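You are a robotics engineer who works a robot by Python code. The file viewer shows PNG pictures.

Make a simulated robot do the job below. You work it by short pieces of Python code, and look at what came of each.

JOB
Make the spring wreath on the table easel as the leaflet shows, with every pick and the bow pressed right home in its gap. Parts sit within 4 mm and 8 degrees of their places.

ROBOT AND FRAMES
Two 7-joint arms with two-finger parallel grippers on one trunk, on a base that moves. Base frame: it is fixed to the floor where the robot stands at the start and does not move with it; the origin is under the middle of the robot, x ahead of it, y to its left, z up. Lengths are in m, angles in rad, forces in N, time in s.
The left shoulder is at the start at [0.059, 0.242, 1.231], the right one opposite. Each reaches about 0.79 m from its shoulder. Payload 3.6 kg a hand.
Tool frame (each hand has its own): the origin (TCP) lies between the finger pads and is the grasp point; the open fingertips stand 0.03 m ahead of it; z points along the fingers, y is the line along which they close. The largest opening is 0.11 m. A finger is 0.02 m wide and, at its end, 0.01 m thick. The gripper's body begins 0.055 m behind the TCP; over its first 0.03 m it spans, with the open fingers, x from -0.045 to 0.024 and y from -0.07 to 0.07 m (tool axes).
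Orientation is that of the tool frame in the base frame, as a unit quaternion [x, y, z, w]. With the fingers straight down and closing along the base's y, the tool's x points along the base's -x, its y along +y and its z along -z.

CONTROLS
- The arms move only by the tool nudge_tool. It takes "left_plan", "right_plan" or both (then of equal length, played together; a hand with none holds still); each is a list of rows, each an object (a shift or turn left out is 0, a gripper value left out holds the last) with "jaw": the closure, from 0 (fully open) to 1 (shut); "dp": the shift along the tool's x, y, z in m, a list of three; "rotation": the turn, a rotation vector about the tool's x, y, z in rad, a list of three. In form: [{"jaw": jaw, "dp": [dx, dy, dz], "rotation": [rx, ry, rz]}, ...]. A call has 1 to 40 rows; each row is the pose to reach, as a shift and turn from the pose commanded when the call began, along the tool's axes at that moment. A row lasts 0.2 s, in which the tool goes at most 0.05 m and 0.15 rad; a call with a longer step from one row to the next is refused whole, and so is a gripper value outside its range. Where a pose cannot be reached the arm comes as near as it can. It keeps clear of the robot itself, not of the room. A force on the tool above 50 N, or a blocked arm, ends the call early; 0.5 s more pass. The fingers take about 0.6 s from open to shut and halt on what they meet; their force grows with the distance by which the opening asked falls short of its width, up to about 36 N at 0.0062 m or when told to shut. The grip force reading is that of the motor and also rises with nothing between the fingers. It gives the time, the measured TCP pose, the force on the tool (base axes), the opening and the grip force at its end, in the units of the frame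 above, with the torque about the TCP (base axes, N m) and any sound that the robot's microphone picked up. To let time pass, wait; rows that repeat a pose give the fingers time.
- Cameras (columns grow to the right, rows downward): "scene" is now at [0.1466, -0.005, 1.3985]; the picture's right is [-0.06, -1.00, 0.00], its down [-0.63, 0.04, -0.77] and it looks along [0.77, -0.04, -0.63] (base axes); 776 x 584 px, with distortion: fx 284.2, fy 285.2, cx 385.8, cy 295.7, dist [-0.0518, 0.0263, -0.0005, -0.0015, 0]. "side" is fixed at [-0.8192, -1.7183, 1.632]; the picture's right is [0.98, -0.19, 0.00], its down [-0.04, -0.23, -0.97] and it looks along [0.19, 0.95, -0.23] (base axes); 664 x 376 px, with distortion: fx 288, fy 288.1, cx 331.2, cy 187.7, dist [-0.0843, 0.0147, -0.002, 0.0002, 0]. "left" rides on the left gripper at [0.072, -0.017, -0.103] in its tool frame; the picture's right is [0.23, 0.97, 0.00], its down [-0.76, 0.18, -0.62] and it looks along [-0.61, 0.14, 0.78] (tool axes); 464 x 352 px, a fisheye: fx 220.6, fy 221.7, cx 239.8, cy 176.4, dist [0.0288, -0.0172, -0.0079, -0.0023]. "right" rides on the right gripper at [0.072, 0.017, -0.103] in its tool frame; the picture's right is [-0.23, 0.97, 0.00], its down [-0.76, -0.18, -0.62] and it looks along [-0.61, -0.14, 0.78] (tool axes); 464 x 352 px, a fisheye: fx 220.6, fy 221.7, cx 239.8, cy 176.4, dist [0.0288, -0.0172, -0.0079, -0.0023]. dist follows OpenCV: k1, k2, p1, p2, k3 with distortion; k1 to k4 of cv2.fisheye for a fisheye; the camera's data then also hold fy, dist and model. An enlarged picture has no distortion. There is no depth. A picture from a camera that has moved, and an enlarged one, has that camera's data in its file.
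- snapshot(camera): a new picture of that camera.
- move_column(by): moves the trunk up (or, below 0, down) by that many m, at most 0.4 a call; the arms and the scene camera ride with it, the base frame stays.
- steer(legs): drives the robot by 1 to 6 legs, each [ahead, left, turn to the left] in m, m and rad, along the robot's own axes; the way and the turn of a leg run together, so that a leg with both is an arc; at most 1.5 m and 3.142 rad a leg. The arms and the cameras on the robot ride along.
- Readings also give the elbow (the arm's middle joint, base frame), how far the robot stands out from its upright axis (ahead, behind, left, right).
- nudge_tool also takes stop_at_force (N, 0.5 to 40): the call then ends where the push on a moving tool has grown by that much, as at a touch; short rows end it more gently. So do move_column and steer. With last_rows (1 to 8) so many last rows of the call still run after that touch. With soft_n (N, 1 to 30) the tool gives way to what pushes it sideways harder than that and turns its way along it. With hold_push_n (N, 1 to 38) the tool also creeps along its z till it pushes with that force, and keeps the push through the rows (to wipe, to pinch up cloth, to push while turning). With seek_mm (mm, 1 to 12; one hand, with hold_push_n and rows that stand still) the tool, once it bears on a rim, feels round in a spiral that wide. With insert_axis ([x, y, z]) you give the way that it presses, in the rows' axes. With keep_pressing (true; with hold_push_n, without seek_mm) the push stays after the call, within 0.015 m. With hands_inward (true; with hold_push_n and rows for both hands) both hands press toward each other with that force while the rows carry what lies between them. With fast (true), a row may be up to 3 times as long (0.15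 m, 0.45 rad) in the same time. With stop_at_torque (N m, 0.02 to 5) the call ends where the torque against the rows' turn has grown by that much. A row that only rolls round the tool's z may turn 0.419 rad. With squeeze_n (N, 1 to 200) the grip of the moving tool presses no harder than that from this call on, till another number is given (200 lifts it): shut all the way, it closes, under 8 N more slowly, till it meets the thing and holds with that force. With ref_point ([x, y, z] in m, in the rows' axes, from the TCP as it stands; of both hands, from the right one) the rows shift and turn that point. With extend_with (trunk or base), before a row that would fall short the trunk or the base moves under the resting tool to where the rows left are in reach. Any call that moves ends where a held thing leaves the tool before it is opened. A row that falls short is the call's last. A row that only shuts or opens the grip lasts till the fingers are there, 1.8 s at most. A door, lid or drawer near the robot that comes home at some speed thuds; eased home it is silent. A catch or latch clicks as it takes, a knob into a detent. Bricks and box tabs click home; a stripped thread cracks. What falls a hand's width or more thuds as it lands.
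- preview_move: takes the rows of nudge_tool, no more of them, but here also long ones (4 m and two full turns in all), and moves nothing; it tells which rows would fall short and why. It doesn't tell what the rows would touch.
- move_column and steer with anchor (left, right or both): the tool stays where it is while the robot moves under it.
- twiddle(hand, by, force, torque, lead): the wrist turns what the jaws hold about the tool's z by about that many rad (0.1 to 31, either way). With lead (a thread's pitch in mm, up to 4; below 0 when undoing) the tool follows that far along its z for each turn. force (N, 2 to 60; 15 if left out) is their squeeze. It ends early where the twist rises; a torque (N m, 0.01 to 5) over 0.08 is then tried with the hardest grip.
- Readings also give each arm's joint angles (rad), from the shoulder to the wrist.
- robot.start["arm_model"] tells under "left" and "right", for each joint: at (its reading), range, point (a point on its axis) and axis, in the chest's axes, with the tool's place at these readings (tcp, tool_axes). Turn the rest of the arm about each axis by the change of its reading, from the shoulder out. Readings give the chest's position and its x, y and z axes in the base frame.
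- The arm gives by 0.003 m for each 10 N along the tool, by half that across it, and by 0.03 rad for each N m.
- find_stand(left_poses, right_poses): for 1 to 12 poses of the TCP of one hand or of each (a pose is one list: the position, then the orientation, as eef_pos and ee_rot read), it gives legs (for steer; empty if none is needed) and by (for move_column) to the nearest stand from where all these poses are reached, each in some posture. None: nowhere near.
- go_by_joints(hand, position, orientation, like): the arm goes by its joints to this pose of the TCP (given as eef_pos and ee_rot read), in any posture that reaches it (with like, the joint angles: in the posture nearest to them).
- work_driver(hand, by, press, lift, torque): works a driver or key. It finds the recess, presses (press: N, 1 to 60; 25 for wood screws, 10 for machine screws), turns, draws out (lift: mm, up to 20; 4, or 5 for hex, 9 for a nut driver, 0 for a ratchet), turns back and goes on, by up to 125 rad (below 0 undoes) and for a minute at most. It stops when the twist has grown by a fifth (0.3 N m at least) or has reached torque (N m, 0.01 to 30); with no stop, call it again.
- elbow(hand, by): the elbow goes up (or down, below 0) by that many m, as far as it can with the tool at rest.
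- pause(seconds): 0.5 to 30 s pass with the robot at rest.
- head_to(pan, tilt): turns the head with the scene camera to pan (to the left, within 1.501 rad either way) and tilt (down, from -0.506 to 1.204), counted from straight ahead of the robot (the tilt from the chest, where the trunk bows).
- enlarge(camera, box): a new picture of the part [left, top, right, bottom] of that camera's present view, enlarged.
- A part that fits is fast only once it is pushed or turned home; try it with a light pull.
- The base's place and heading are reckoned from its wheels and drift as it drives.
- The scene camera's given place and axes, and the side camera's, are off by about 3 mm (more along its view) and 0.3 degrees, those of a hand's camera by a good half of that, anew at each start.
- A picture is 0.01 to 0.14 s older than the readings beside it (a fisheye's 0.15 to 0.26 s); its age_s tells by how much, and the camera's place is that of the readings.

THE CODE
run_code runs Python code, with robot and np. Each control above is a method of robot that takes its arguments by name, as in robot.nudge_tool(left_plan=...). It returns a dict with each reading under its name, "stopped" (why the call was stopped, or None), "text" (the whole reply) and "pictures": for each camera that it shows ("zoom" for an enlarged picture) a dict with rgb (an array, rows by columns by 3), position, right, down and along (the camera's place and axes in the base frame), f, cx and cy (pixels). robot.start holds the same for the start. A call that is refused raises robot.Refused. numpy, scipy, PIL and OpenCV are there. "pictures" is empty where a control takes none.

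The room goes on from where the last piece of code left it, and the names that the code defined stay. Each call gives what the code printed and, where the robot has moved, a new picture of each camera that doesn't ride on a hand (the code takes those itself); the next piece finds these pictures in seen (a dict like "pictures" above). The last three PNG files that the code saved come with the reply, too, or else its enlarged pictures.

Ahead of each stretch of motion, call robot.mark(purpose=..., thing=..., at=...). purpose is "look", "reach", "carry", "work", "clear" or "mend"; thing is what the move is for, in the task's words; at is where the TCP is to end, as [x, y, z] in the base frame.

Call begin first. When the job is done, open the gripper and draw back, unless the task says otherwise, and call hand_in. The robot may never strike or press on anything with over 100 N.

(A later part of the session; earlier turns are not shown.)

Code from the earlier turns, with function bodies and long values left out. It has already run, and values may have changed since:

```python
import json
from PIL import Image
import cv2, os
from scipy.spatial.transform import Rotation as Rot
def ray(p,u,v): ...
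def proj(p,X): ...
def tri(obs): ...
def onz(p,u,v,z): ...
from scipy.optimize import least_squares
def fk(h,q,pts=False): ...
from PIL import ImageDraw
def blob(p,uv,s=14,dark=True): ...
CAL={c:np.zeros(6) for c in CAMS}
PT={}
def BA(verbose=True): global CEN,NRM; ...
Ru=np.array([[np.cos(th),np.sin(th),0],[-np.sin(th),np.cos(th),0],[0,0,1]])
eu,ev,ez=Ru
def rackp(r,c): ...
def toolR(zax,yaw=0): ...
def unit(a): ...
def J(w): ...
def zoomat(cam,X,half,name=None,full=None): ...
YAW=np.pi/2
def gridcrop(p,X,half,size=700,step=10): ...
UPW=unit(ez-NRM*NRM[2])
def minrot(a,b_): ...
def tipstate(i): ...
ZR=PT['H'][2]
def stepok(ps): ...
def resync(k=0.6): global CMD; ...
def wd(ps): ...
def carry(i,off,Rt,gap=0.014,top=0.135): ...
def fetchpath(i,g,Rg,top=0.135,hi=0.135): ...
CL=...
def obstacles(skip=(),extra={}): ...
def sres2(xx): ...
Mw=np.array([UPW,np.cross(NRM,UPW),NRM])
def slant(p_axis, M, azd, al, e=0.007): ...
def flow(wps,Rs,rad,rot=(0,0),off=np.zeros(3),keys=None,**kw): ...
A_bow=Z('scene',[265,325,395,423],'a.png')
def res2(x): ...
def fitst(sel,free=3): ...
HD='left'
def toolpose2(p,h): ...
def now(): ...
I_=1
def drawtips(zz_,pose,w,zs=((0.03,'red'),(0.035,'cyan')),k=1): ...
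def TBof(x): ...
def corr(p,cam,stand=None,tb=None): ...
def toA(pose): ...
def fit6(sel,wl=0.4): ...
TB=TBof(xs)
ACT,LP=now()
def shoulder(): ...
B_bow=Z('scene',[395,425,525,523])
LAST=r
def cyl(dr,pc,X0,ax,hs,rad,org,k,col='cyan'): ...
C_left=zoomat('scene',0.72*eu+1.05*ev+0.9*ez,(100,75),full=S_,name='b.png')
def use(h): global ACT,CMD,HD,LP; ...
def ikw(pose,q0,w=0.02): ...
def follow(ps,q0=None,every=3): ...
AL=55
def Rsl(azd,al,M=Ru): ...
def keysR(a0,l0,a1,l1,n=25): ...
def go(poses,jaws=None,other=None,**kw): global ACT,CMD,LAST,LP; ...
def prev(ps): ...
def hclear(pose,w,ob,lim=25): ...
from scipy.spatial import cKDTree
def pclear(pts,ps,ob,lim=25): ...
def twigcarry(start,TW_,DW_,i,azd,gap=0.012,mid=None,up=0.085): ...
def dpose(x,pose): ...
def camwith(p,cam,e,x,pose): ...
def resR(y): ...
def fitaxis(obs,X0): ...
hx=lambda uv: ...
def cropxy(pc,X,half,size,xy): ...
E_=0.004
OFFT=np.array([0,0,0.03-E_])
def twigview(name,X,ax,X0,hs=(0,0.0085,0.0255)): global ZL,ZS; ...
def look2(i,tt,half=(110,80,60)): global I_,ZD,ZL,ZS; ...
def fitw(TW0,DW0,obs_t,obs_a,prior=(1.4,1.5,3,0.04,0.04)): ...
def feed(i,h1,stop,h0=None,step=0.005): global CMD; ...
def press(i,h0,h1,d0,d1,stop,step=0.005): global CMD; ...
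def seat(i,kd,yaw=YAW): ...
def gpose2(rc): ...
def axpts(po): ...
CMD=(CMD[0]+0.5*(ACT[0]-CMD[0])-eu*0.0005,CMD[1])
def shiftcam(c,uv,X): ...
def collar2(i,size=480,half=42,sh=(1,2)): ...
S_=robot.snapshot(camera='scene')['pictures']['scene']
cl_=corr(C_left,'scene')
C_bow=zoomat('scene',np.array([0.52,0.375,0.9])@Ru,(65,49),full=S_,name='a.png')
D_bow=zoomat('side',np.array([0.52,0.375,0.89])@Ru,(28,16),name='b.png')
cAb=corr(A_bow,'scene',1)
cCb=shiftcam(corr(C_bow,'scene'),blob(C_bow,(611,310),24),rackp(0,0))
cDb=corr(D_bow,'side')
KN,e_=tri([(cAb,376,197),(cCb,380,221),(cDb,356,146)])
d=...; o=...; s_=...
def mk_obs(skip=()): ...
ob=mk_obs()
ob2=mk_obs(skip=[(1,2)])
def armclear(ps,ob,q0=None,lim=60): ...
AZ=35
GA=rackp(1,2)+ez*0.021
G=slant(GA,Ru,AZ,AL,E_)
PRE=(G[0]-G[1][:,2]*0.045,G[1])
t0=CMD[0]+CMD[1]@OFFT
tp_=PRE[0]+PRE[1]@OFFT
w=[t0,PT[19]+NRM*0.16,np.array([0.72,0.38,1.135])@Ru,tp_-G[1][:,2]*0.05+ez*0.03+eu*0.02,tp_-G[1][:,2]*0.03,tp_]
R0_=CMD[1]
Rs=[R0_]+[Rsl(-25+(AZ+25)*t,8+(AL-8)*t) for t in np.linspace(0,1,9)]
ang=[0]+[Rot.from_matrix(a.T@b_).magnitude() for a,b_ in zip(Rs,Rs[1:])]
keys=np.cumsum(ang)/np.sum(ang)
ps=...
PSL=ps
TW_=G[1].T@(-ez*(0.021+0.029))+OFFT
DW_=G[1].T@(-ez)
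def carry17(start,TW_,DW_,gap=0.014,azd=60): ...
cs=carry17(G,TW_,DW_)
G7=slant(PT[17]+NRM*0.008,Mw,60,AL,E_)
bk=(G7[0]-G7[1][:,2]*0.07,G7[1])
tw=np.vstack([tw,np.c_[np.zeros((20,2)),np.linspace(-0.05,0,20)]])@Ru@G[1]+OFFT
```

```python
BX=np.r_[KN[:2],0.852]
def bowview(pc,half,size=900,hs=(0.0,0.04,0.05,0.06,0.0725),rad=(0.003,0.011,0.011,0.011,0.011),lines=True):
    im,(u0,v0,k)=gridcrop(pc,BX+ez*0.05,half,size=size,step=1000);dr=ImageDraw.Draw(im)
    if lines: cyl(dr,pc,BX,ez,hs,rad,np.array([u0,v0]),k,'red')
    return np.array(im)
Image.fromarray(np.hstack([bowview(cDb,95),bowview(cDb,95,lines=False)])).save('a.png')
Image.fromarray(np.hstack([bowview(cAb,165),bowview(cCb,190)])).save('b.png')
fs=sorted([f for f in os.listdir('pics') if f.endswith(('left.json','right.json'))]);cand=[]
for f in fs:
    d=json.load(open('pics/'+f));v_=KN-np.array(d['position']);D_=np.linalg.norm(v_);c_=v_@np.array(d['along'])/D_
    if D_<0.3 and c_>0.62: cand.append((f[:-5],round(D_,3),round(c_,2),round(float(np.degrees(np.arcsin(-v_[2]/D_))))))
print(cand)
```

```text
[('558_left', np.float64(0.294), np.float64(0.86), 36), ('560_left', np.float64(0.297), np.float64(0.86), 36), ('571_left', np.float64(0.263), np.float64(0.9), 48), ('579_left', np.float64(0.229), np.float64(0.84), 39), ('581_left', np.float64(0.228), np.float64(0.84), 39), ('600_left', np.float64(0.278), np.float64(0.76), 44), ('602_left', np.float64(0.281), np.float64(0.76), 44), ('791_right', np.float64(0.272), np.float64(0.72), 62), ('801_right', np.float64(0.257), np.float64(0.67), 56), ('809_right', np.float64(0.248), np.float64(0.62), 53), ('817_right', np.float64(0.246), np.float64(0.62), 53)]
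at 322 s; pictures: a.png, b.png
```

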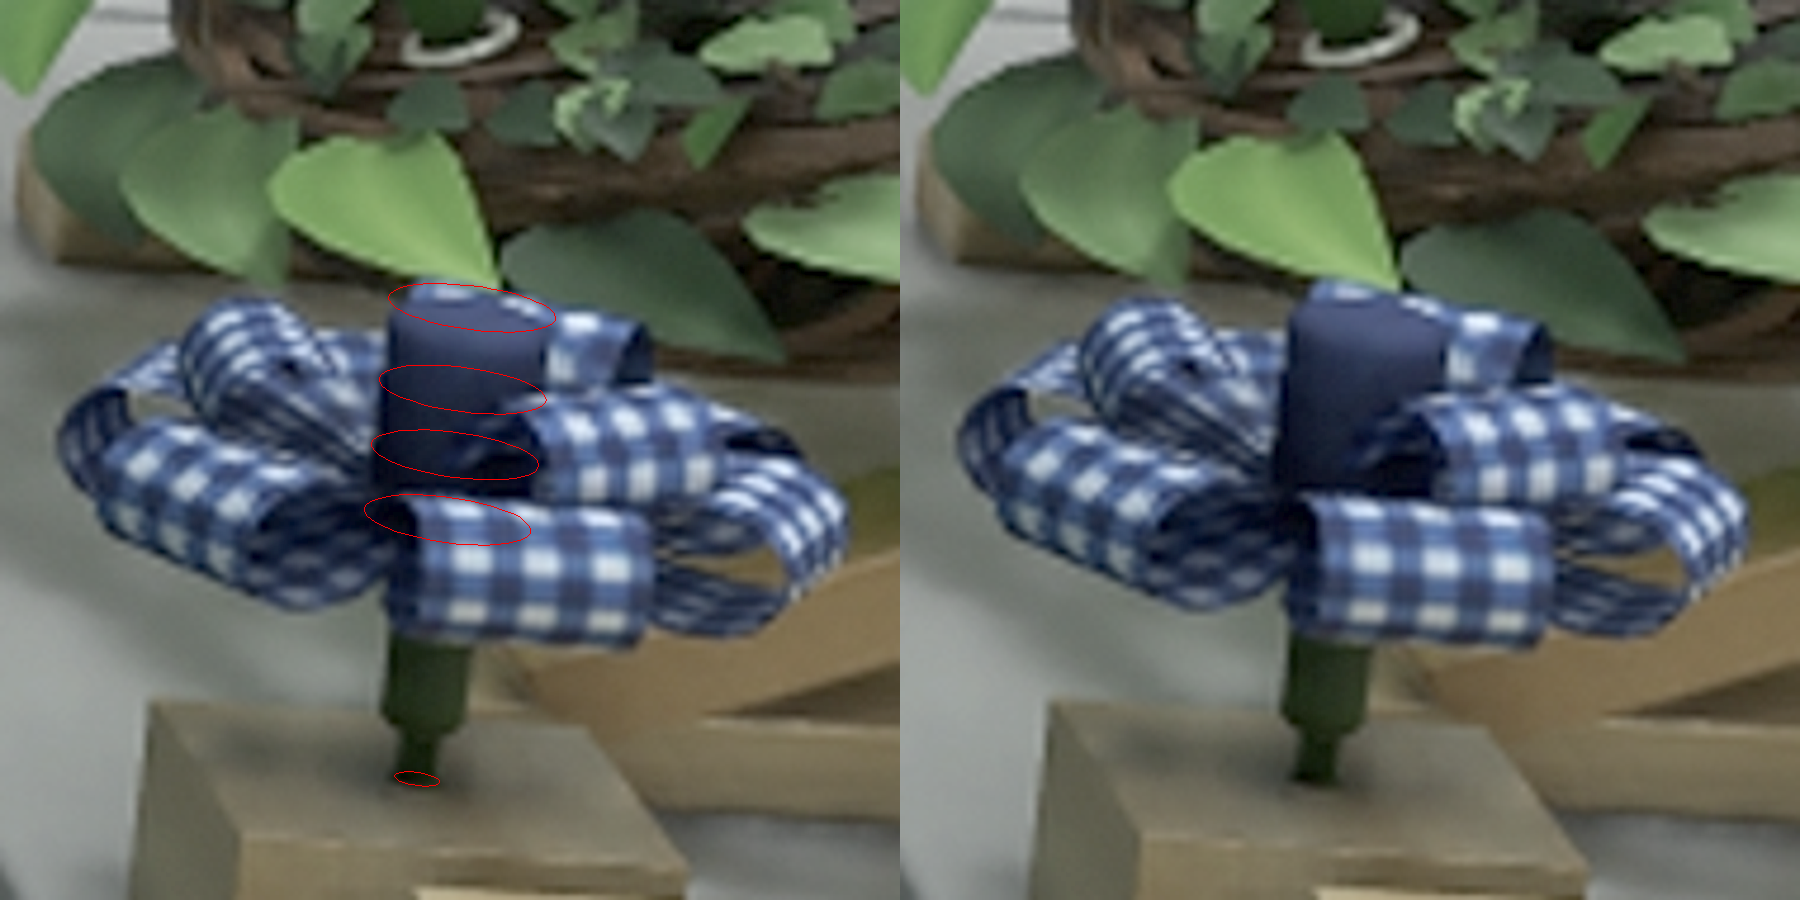

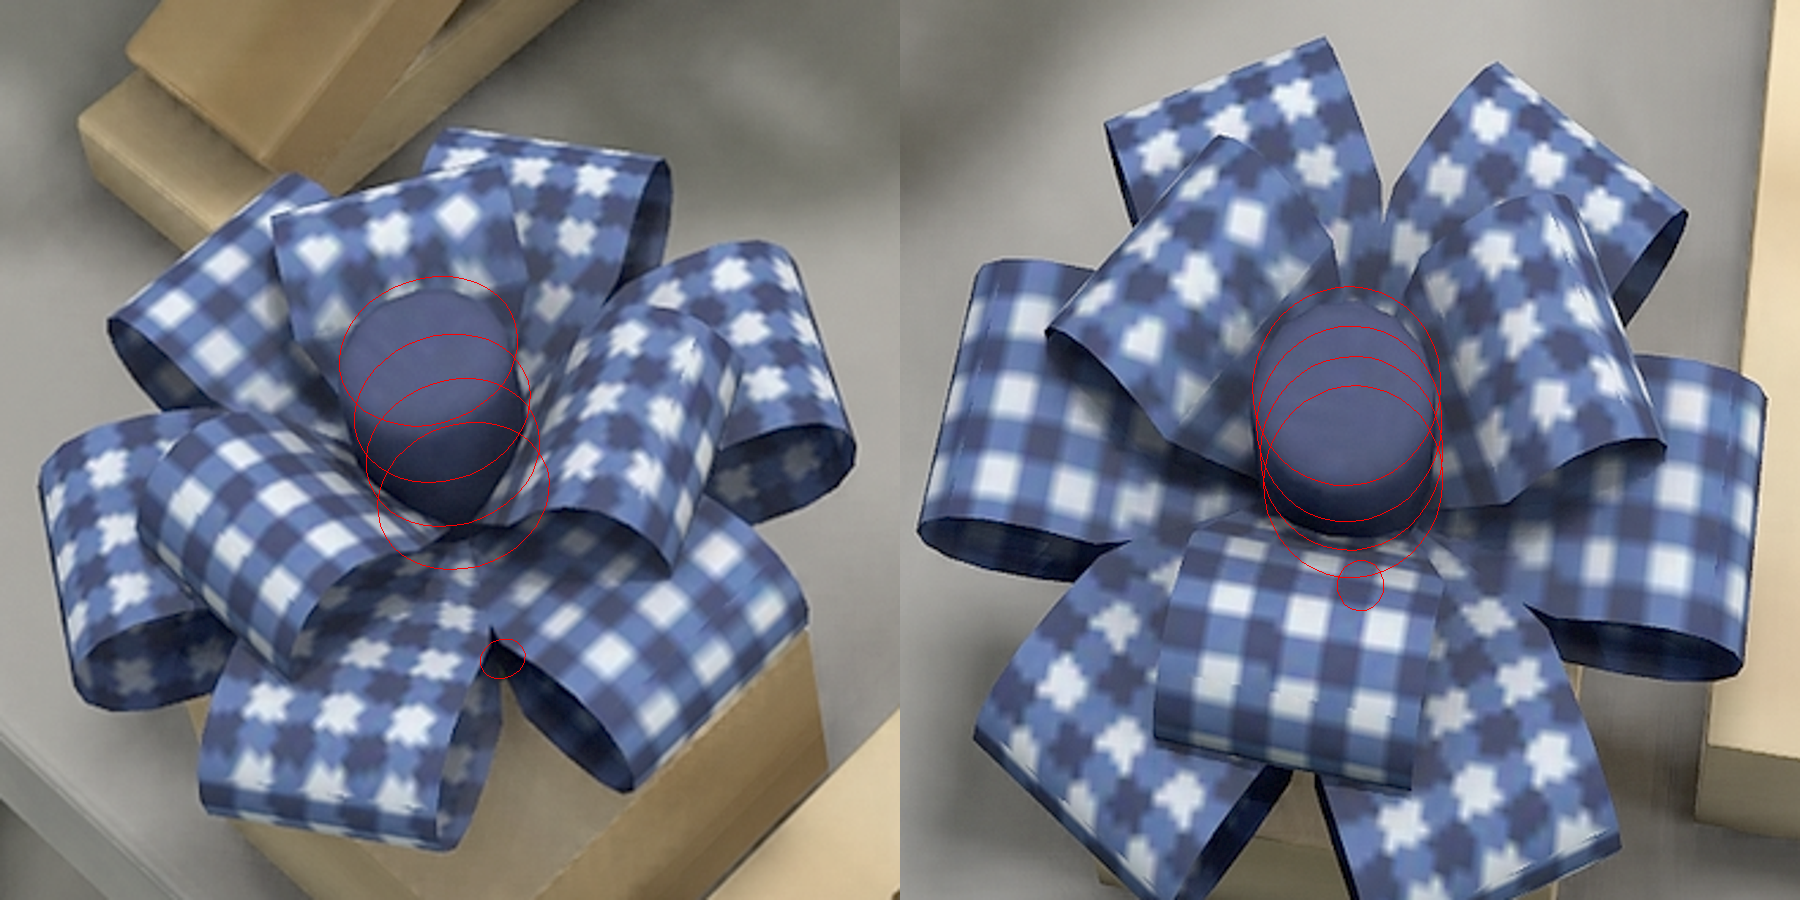

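```python
Rg=toolR(-ez,YAW);g=KN+ez*(0.012+0.03)+eu*0.001+ev*0.002
ps=fetchpath(19,g,Rg,top=0.135);N=len(ps);jw=[J(0.059) if k<6 else J(0.030) for k in range(N)]
ob=mk_obs();print(N,[(k,hclear(p_,0.059 if k<8 else 0.03,ob)) for k,p_ in enumerate(ps) if hclear(p_,0.059 if k<8 else 0.03,ob)],armclear(ps,ob));pv=prev(ps);print(pv)
def handfit(pts):
    # true place of the hand from known points seen in its camera: [(picture, X, uv, px per mm)]
    def f(x): return np.concatenate([x/[4,4,4,4,4,4]]+[(proj(camwith(p,HD,CAL[HD]*1e3,x,ACT),X)[0]-uv)/k/0.35 for p,X,uv,k in pts])
    s=least_squares(f,np.zeros(6));print('hand offset',np.round(Ru@s.x[:3],1),np.round(Ru@s.x[3:],1),np.round(s.fun[6:],1));return s.x
if pv.startswith('every'):
    robot.mark(purpose='reach',thing='bow',at=[float(x) for x in KN+ez*0.012]);RC='bow'
    r=go(ps,jw)
    zl=zoomat('left',KN,60,full=LP);ZL=corr(zl,'left');im=drawtips(ZL,ACT,0.030,zs=((0.03,'cyan'),),k=2);dr=ImageDraw.Draw(im);cyl(dr,ZL,BX,ez,(0.055,0.069),(0.011,0.011),np.zeros(2),2,'red');im.save('a.png')
    ZD=corr(zoomat('side',KN,(28,16)),'side');im=drawtips(ZD,ACT,0.030,zs=((0.03,'cyan'),),k=2);dr=ImageDraw.Draw(im);cyl(dr,ZD,BX,ez,(0.055,0.069),(0.011,0.011),np.zeros(2),2,'red');im.save('b.png')
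    ZS=corr(zoomat('scene',KN,(65,49)),'scene');im=drawtips(ZS,ACT,0.030,zs=((0.03,'cyan'),));dr=ImageDraw.Draw(im);cyl(dr,ZS,BX,ez,(0.055,0.069),(0.011,0.011),np.zeros(2),1,'red');im.save('c.png')
```

```text
bend 0.0 wrist (np.float64(0.298), np.float64(0.482)) step (np.float64(0.0401), 0.058)
21 [(0, {19: 3.6, 18: 18.9}), (1, {19: 3.9, 18: 19.4}), (2, {19: 17.5, 18: 19.7}), (19, {'bow': 12.5}), (20, {'bow': 7.0})] {}
every row is in reach
t 326.7 rows 21 stopped None err [ 0.5 -0.8  1.1] [ 2.7  6.5 -1.1] F [0.2, -0.2, -1.4] T [-0.04, 0.01, 0.0] w 0.0305 0.0 q [1.77, 0.314, -1.974, 2.21, 1.836, -1.435, 0.752] ["left joints allow a turn about the tool's z of: [3.84, -2.269]"]
at 327 s; pictures: scene, side, a.png, b.png, c.png
```

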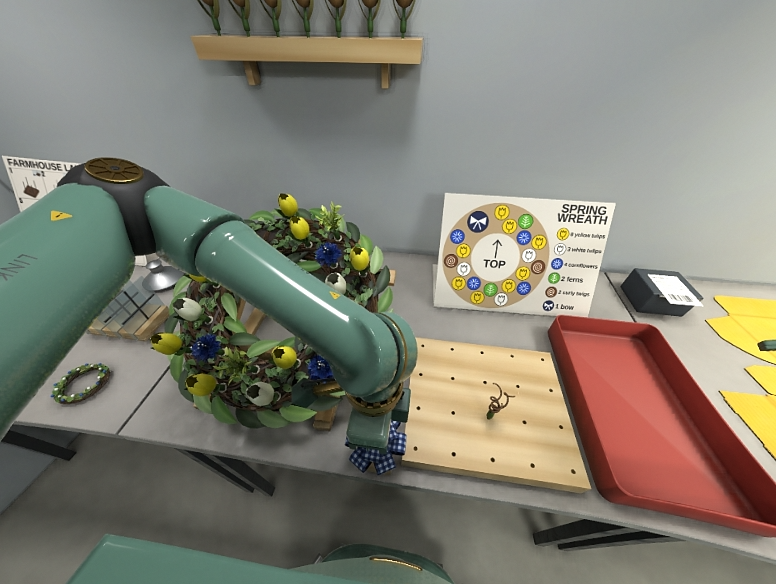

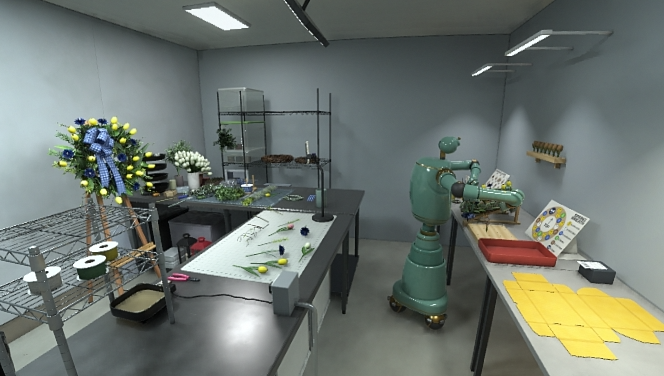

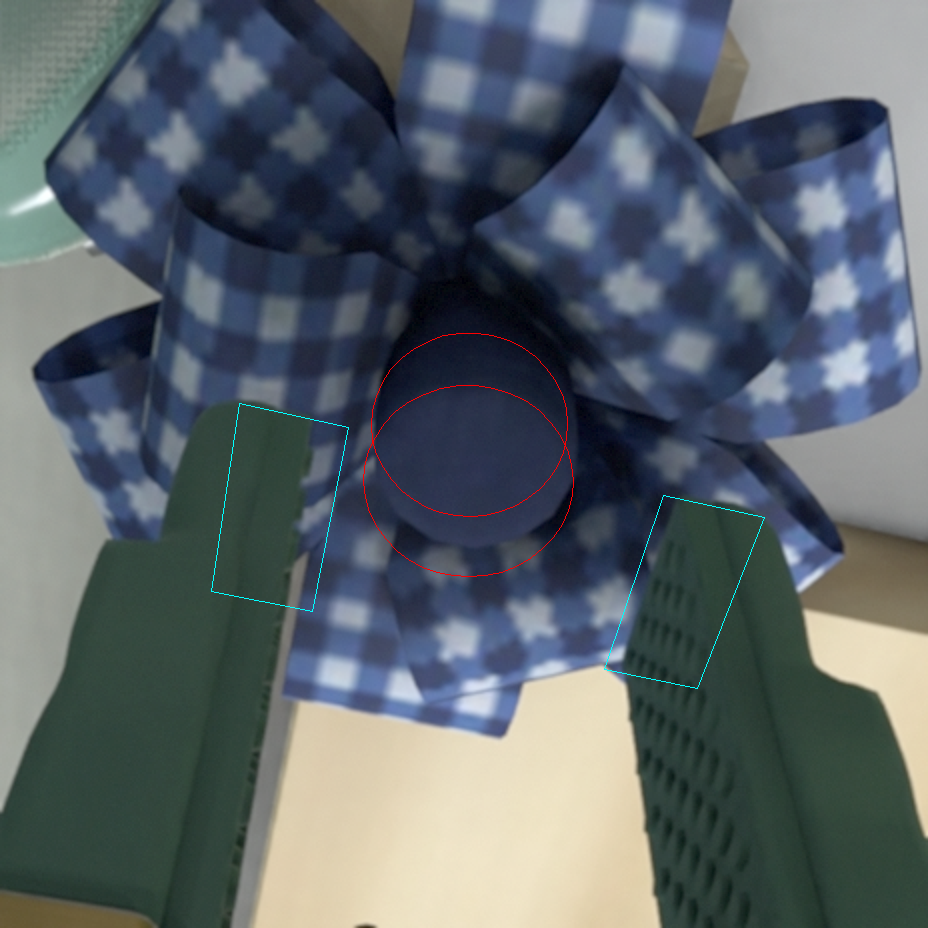

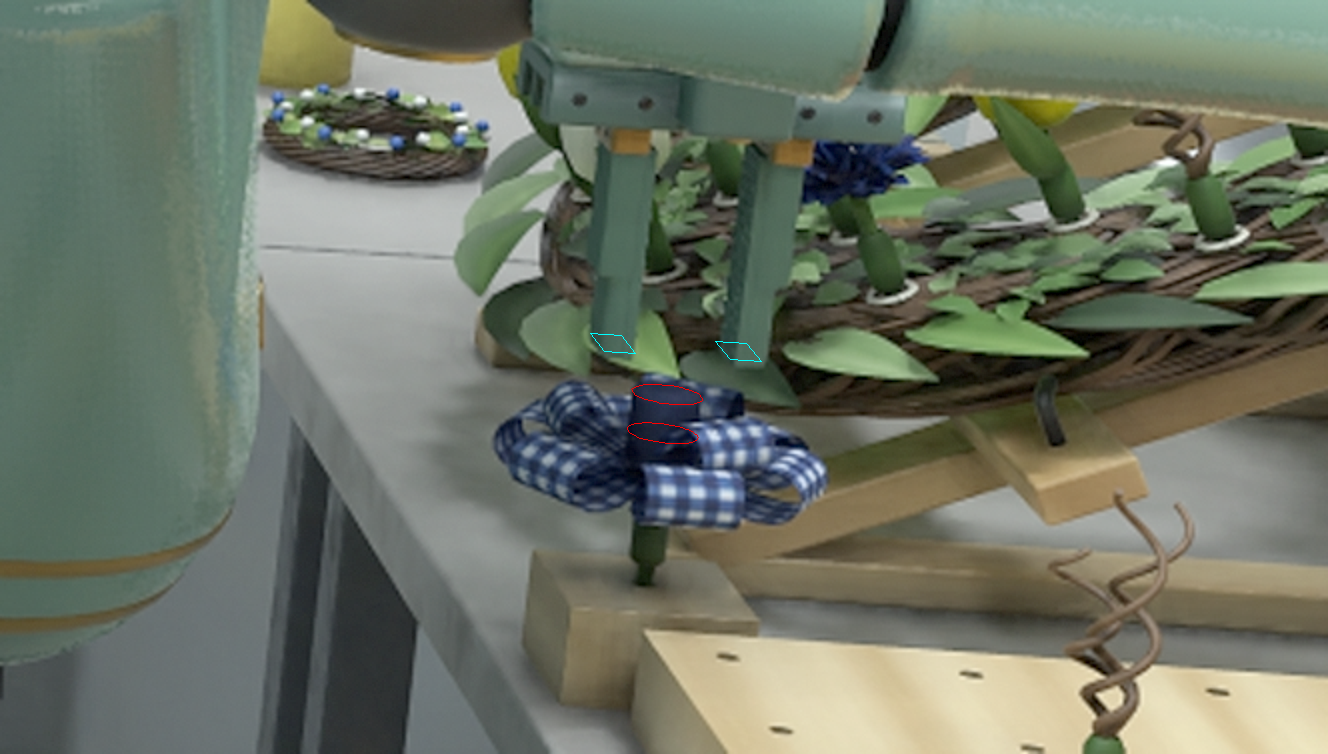

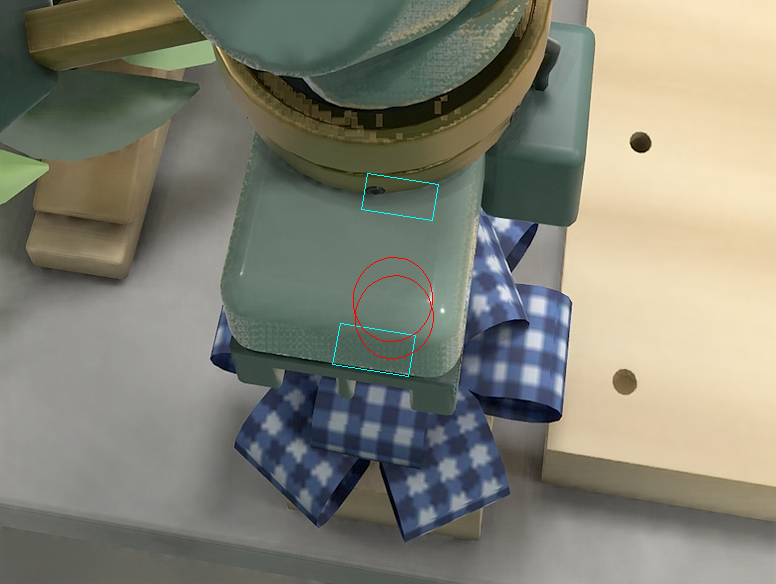

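```python
ACT,LP=now();print(LP.get('age_s'),Ru@(ACT[0]-CMD[0])*1000)
zl=zoomat('left',KN,60,full=LP);ZL=corr(zl,'left');im=drawtips(ZL,ACT,0.030,zs=((0.03,'cyan'),),k=2);dr=ImageDraw.Draw(im);cyl(dr,ZL,BX,ez,(0.055,0.069),(0.011,0.011),np.zeros(2),2,'red');im.point(lambda x:int(255*(x/255)**0.8)).save('a.png')
ZD=corr(zoomat('side',KN,(28,16)),'side');im,(u0,v0,k)=gridcrop(ZD,KN,60,size=840,step=10);dr=ImageDraw.Draw(im);cyl(dr,ZD,BX,ez,(0.055,0.069),(0.011,0.011),np.array([u0,v0]),k,'red')
for sy in(-1,1):
    w=0.030;c4=[(-.01,w/2,.03),(.01,w/2,.03),(.01,w/2+.01,.03),(-.01,w/2+.01,.03),(-.01,w/2,.03)]
    a=(proj(ZD,np.array([ACT[0]+ACT[1]@(np.array(c)*[1,sy,1]) for c in c4]))-[u0,v0]+.5)*k;dr.line([tuple(q_) for q_ in a],fill='cyan')
im.save('b.png')
```

```text
0.23 [ 0.5007 -0.7854  1.1133]
at 327 s; pictures: a.png, b.png
```

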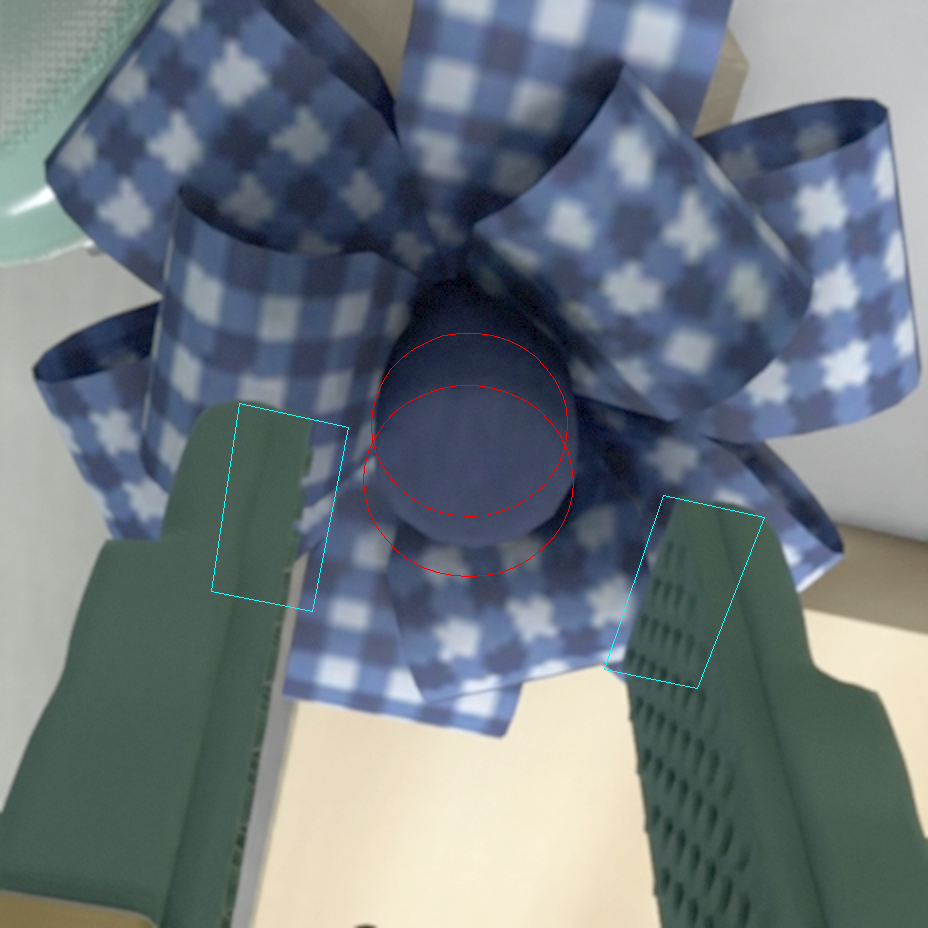

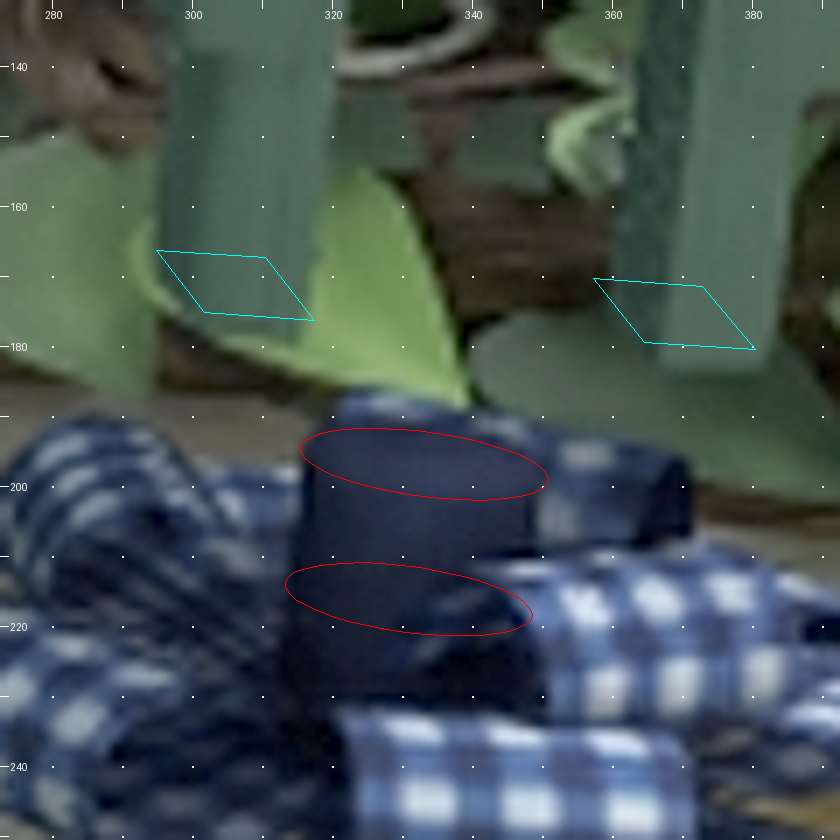

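```python
pA=CMD[0]+0.5*(ACT[0]-CMD[0])+ev*0.0025-eu*0.0008;z0=ACT[0][2]
ps=[(pA-ez*d,CMD[1]) for d in (0.003,0.008,0.013,0.017,0.020,0.023,0.026,0.029)]
r=go(ps,[J(0.0265)]*len(ps),stop_at_force=2.5,squeeze_n=16);print('fingertips over the block',round(83.3-(z0-ACT[0][2])*1000,1))
def bowpics():
    global ZL,ZD
    w=LAST['left_gripper_width']
    ZL=corr(zoomat('left',ACT[0]+ACT[1][:,2]*0.02,70,full=LP),'left');im=drawtips(ZL,ACT,w,zs=(),k=2);im.point(lambda x:int(255*(x/255)**0.8)).save('a.png')
    ZD=corr(zoomat('side',KN,(28,16)),'side');im,(u0,v0,k)=gridcrop(ZD,KN-ez*0.02,100,size=840,step=1000);im.save('b.png')
bowpics()
```

```text
t 328.5 rows 8 stopped stopped in row 6 (left hand): the force on the tool changed by as much as was asked; the commanded pose now lies on the row's line, as far along as the tool got err [-0.4 -1.  13.7] [1.9 4.4 1.2] F [0.0, 0.5, -0.7] T [-0.04, -0.03, -0.01] w 0.0265 0.2 q [1.728, 0.312, -2.0, 2.197, 1.778, -1.422, 0.752] ["left joints allow a turn about the tool's z of: [3.84, -2.269]", "stopped in row 6 (left hand): the force on the tool changed by as much as was asked; the commanded pose now lies on the row's line, as far along as the tool got"]
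fingertips over the block 67.4
at 328 s; pictures: scene, side, a.png, b.png
```

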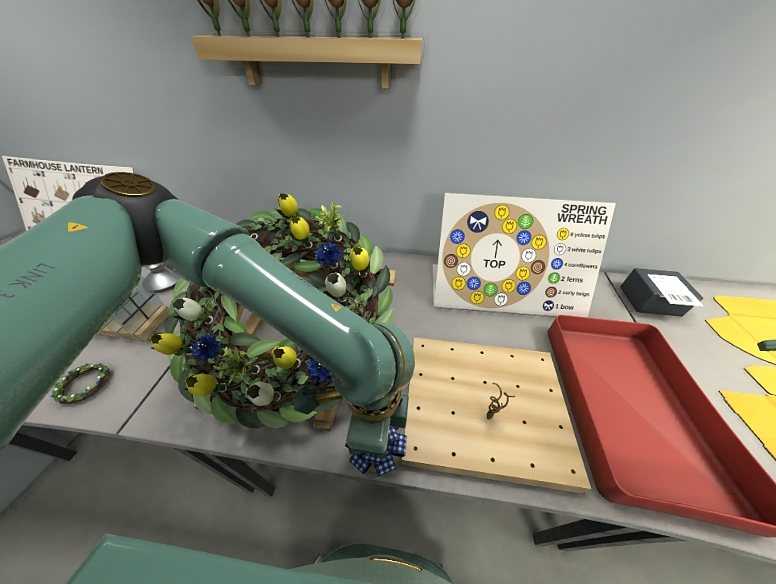

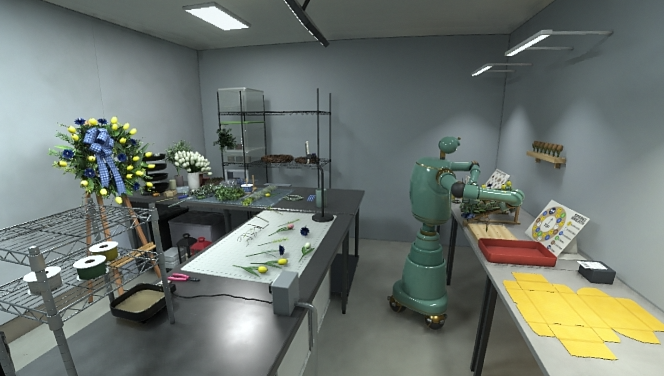

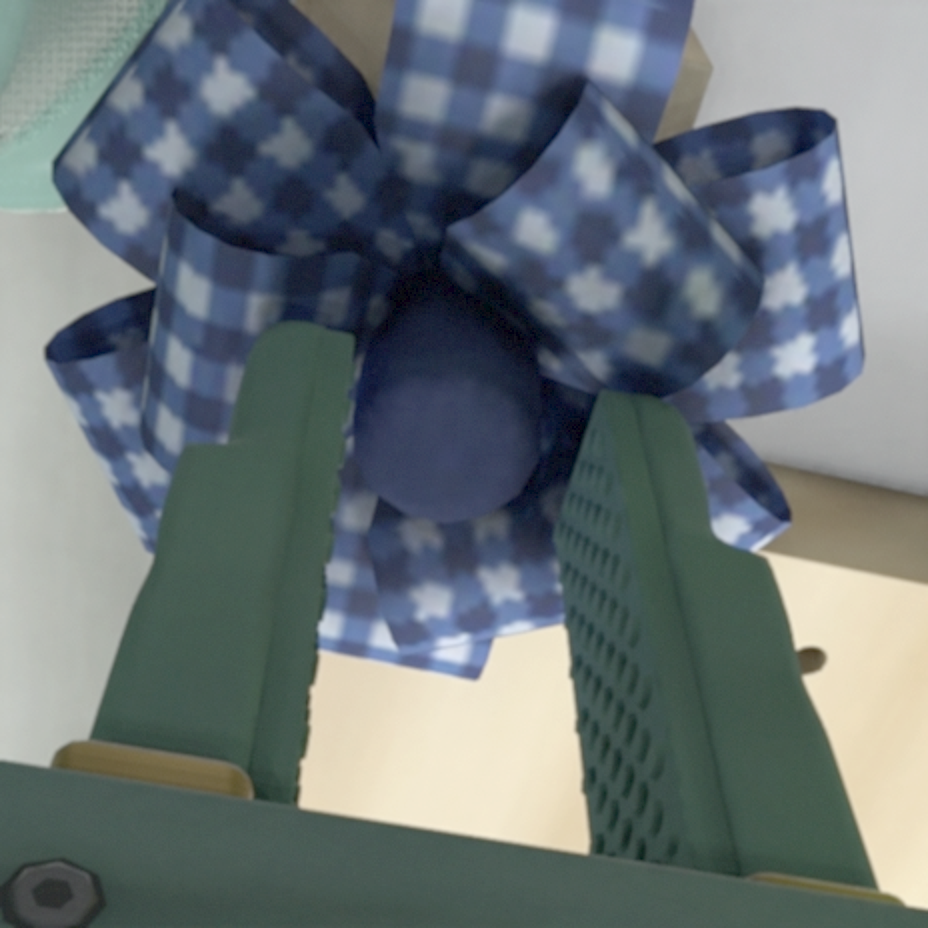

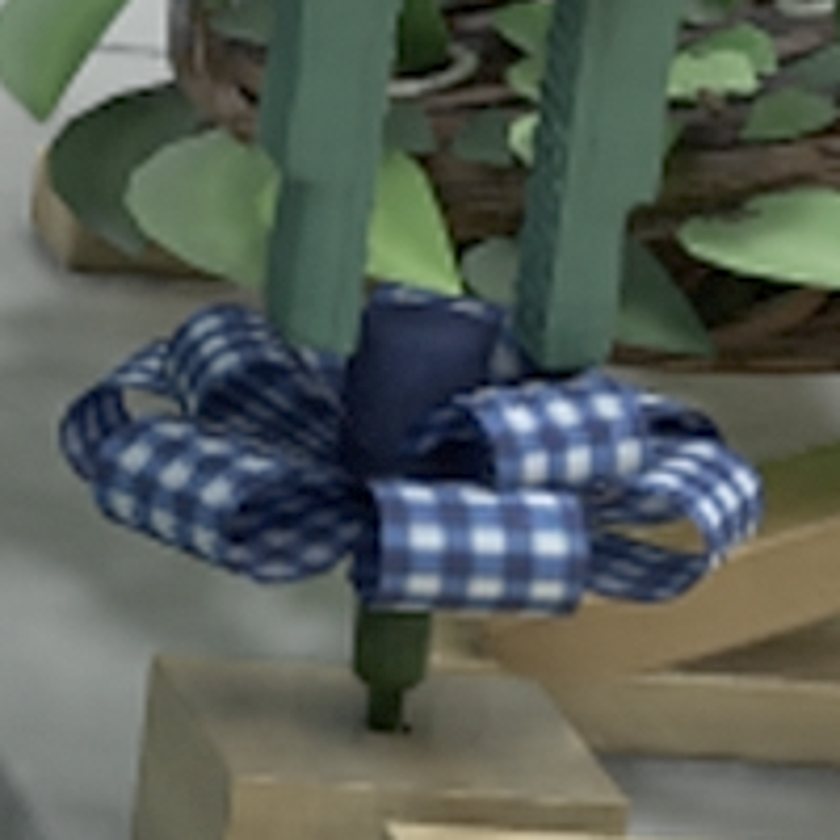

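```python
CMD=(pA-ez*(pA[2]-ACT[0][2]),CMD[1]);c0=CMD
ps=[(c0[0]-ez*d,c0[1]) for d in (0.0,0.0012,0.0025,0.0025,0.0025)]
r=go(ps,[J(0.023),J(0.023),J(0.023),1.0,1.0],squeeze_n=20);print('fingertips over the block',round(83.3-(z0-ACT[0][2])*1000,1));bowpics()
```

```text
t 330.2 rows 5 stopped None err [ 0.3 -1.  -0.9] [ 2.8  2.6 -2.4] F [-0.9, 1.7, 5.1] T [0.15, 0.03, 0.02] w 0.0178 18.0 q [1.726, 0.311, -2.004, 2.199, 1.77, -1.422, 0.759] ["left joints allow a turn about the tool's z of: [3.84, -2.269]"]
fingertips over the block 64.0
at 330 s; pictures: scene, side, a.png, b.png
```

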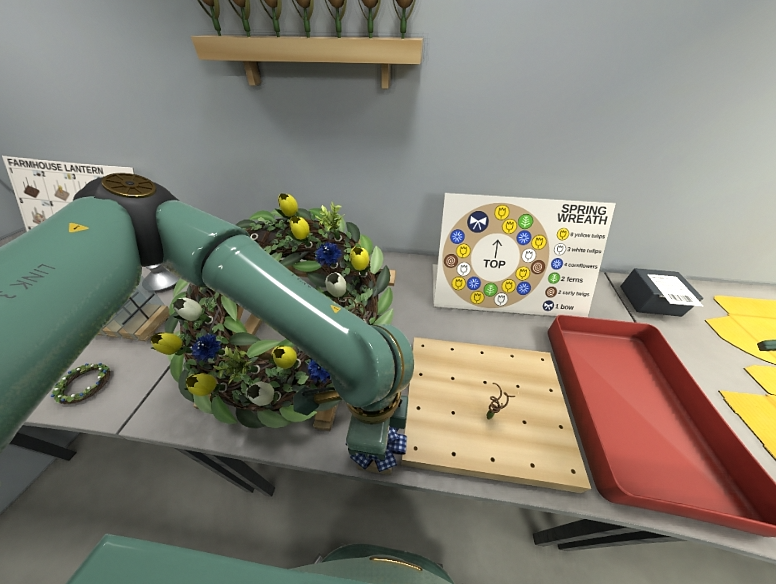

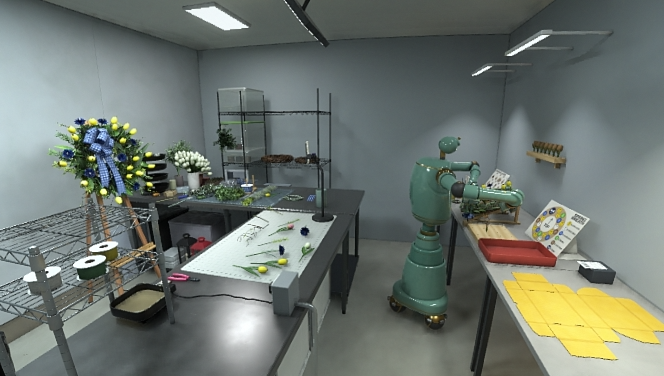

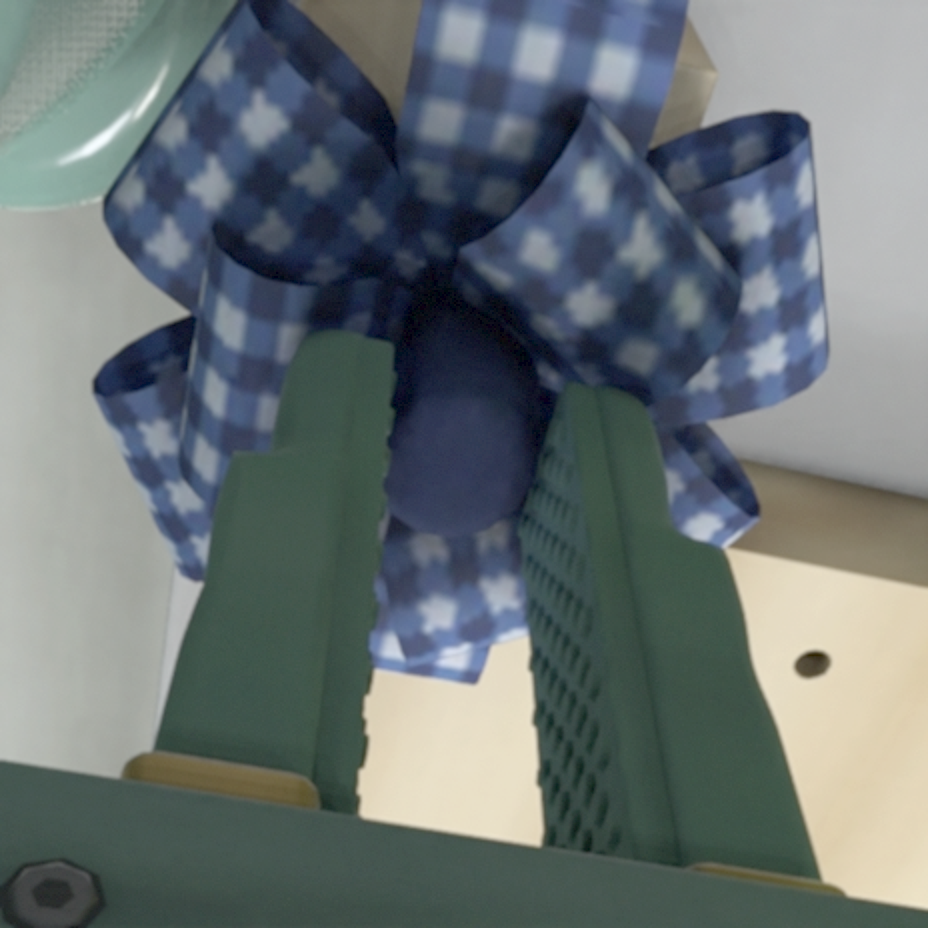

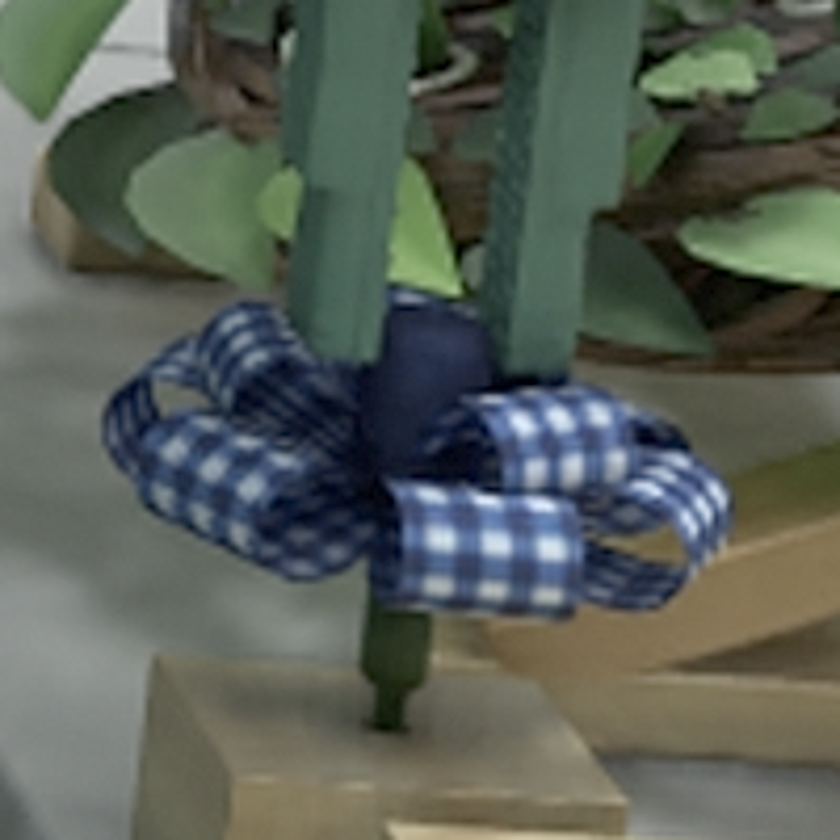

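```python
L_=0.1245;T0_=np.array([-0.002,-0.001,L_]);D0_=unit([0,0,1.])
CMD=(CMD[0]+0.5*(ACT[0]-CMD[0]),CMD[1])
Rt=toolR(-NRM,YAW);ps=carry(0,T0_,Rt,gap=0.016);ps+=[ps[-1]]
ob2=mk_obs(skip=['bow']);th=np.linspace(0,2*np.pi,40)
bw=np.vstack([np.c_[r_*np.cos(th),r_*np.sin(th),np.full(40,L_-h_)] for r_,h_ in ((0.058,0.066),(0.052,0.056),(0.03,0.053),(0.055,0.08),(0.04,0.095),(0.003,0.0),(0.003,0.02))])
print(len(ps),pclear(bw,ps+[(ps[-1][0]-NRM*d,ps[-1][1]) for d in (0.02,0.035,0.05)],{k:v for k,v in ob2.items()},lim=30),[(k,hclear(p_,0.018,ob2)) for k,p_ in enumerate(ps) if hclear(p_,0.018,ob2)]);pv=prev(ps);print(pv)
if pv.startswith('every'):
    robot.mark(purpose='carry',thing='bow',at=[float(x) for x in PT[0]+NRM*(L_-0.034)])
    r=go(ps,squeeze_n=16);look2(0,T0_,half=(160,110,70));resync(0.6)
```

```text
bend 0.0 wrist (np.float64(0.307), np.float64(0.485)) step (np.float64(0.0384), 0.043)
25 {'wreath': (12.2, 0), 1: (21.5, 25), 19: (17.6, 26)} []
every row is in reach
t 335.5 rows 25 stopped None err [-2.4 -0.5 -2.3] [ 1.7 -0.6  1.9] F [-0.9, 0.5, -0.3] T [-0.02, 0.0, -0.03] w 0.0165 13.2 q [1.888, 1.028, -1.58, 1.491, 1.981, -1.655, -0.592] ["left joints allow a turn about the tool's z of: [2.443, -3.665]"]
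expected tip [[236.04   249.9122]] [[434.1215 345.4741]] [[341.8744 218.1599]] ring [[250.8164 227.8695]] [[455.3785 360.4303]] [[350.0244 230.8998]]
at 336 s; pictures: scene, side, a.png
```

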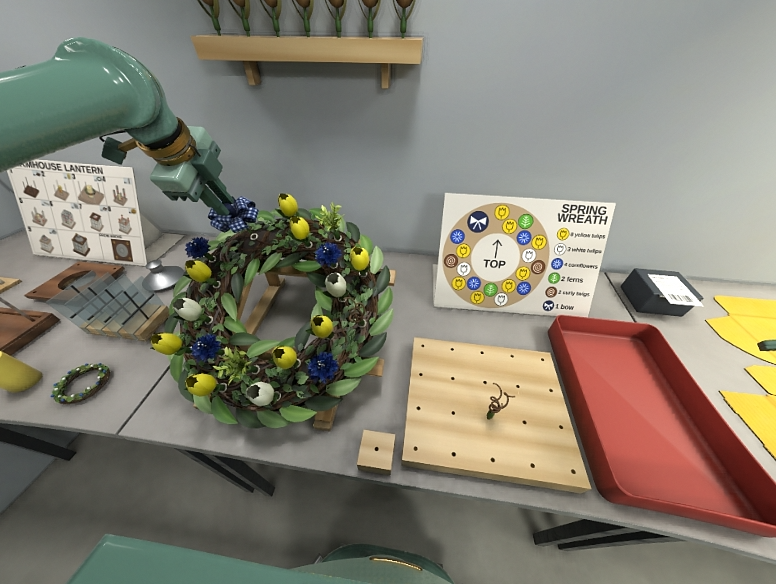

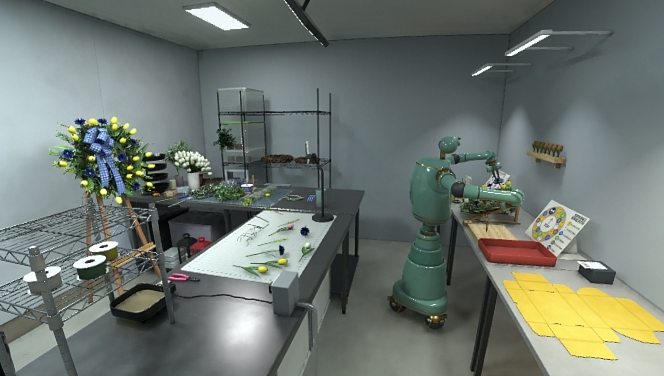

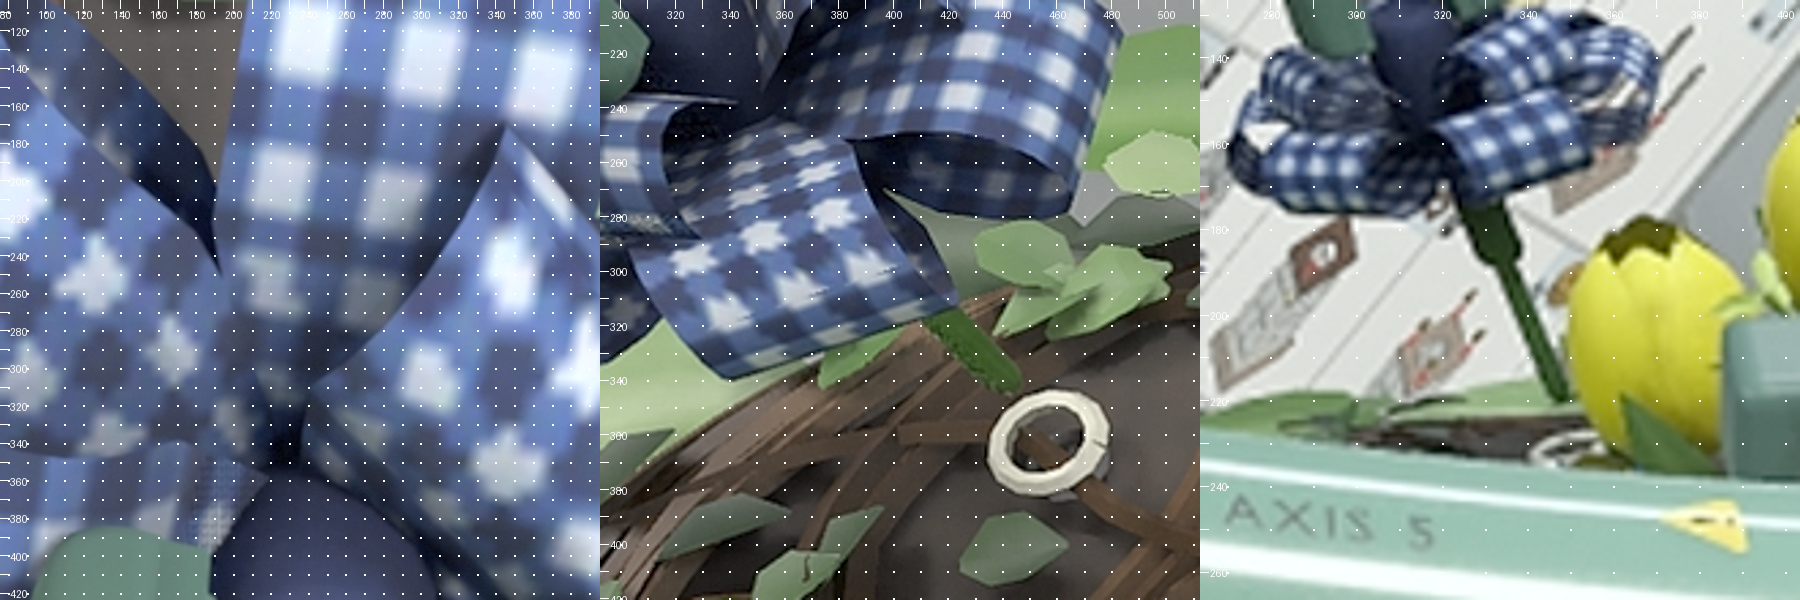

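```python
ZS=shiftcam(ZS,(457.3,362.6),PT[0])
TT,DT=fitw(T0_,D0_,[(ZS,(445.4,343.0),1.0),(ZD,(347.9,219.8),0.6)],[(ZS,(415.5,316.8),1.2),(ZD,(334.6,189),0.5),(ZD,(329.2,176.6),0.6),(ZD,(312,135.8),1.0)],prior=(8,8,4,0.08,0.08));ACT0,CMD0=ACT,CMD;print(TT*1000,DT,tipstate(0))
def overlay(hs,rad,name='a.png',hfs=(130,75)):
    X=ACT[0]+ACT[1]@TT;d=ACT[1]@DT;ims=[]
    for pc,hf in ((ZS,hfs[0]),(ZD,hfs[1])):
        im,(u0,v0,k)=gridcrop(pc,X-d*0.05,hf,size=900,step=20);dr=ImageDraw.Draw(im);cyl(dr,pc,X,-d,hs,rad,np.array([u0,v0]),k,'red');cyl(dr,pc,PT[I_],NRM,(0,),(0.0085,),np.array([u0,v0]),k,'cyan');ims.append(np.array(im))
    Image.fromarray(np.hstack(ims)).save(name)
overlay((0.003,0.02,0.038,0.08,0.098),(0.0025,0.0025,0.005,0.0095,0.0095))
zoomat('left',ACT[0]+ACT[1][:,2]*0.04,100,full=LP,name='b.png')
```

```text
shift [1.9215 2.1697]
[-0.602  4.212  3.248 -0.074  0.039] [-0.1  0.5  0.8 -0.9  0.5 -0.3  0.2 -0.2  0.   0.6 -0.   0.1 -0.2]
[ -2.6018   3.2121 127.7484] [-0.0742  0.0392  0.9965] [ -0.8   1.2 -11.6]
at 336 s; pictures: a.png, b.png
```

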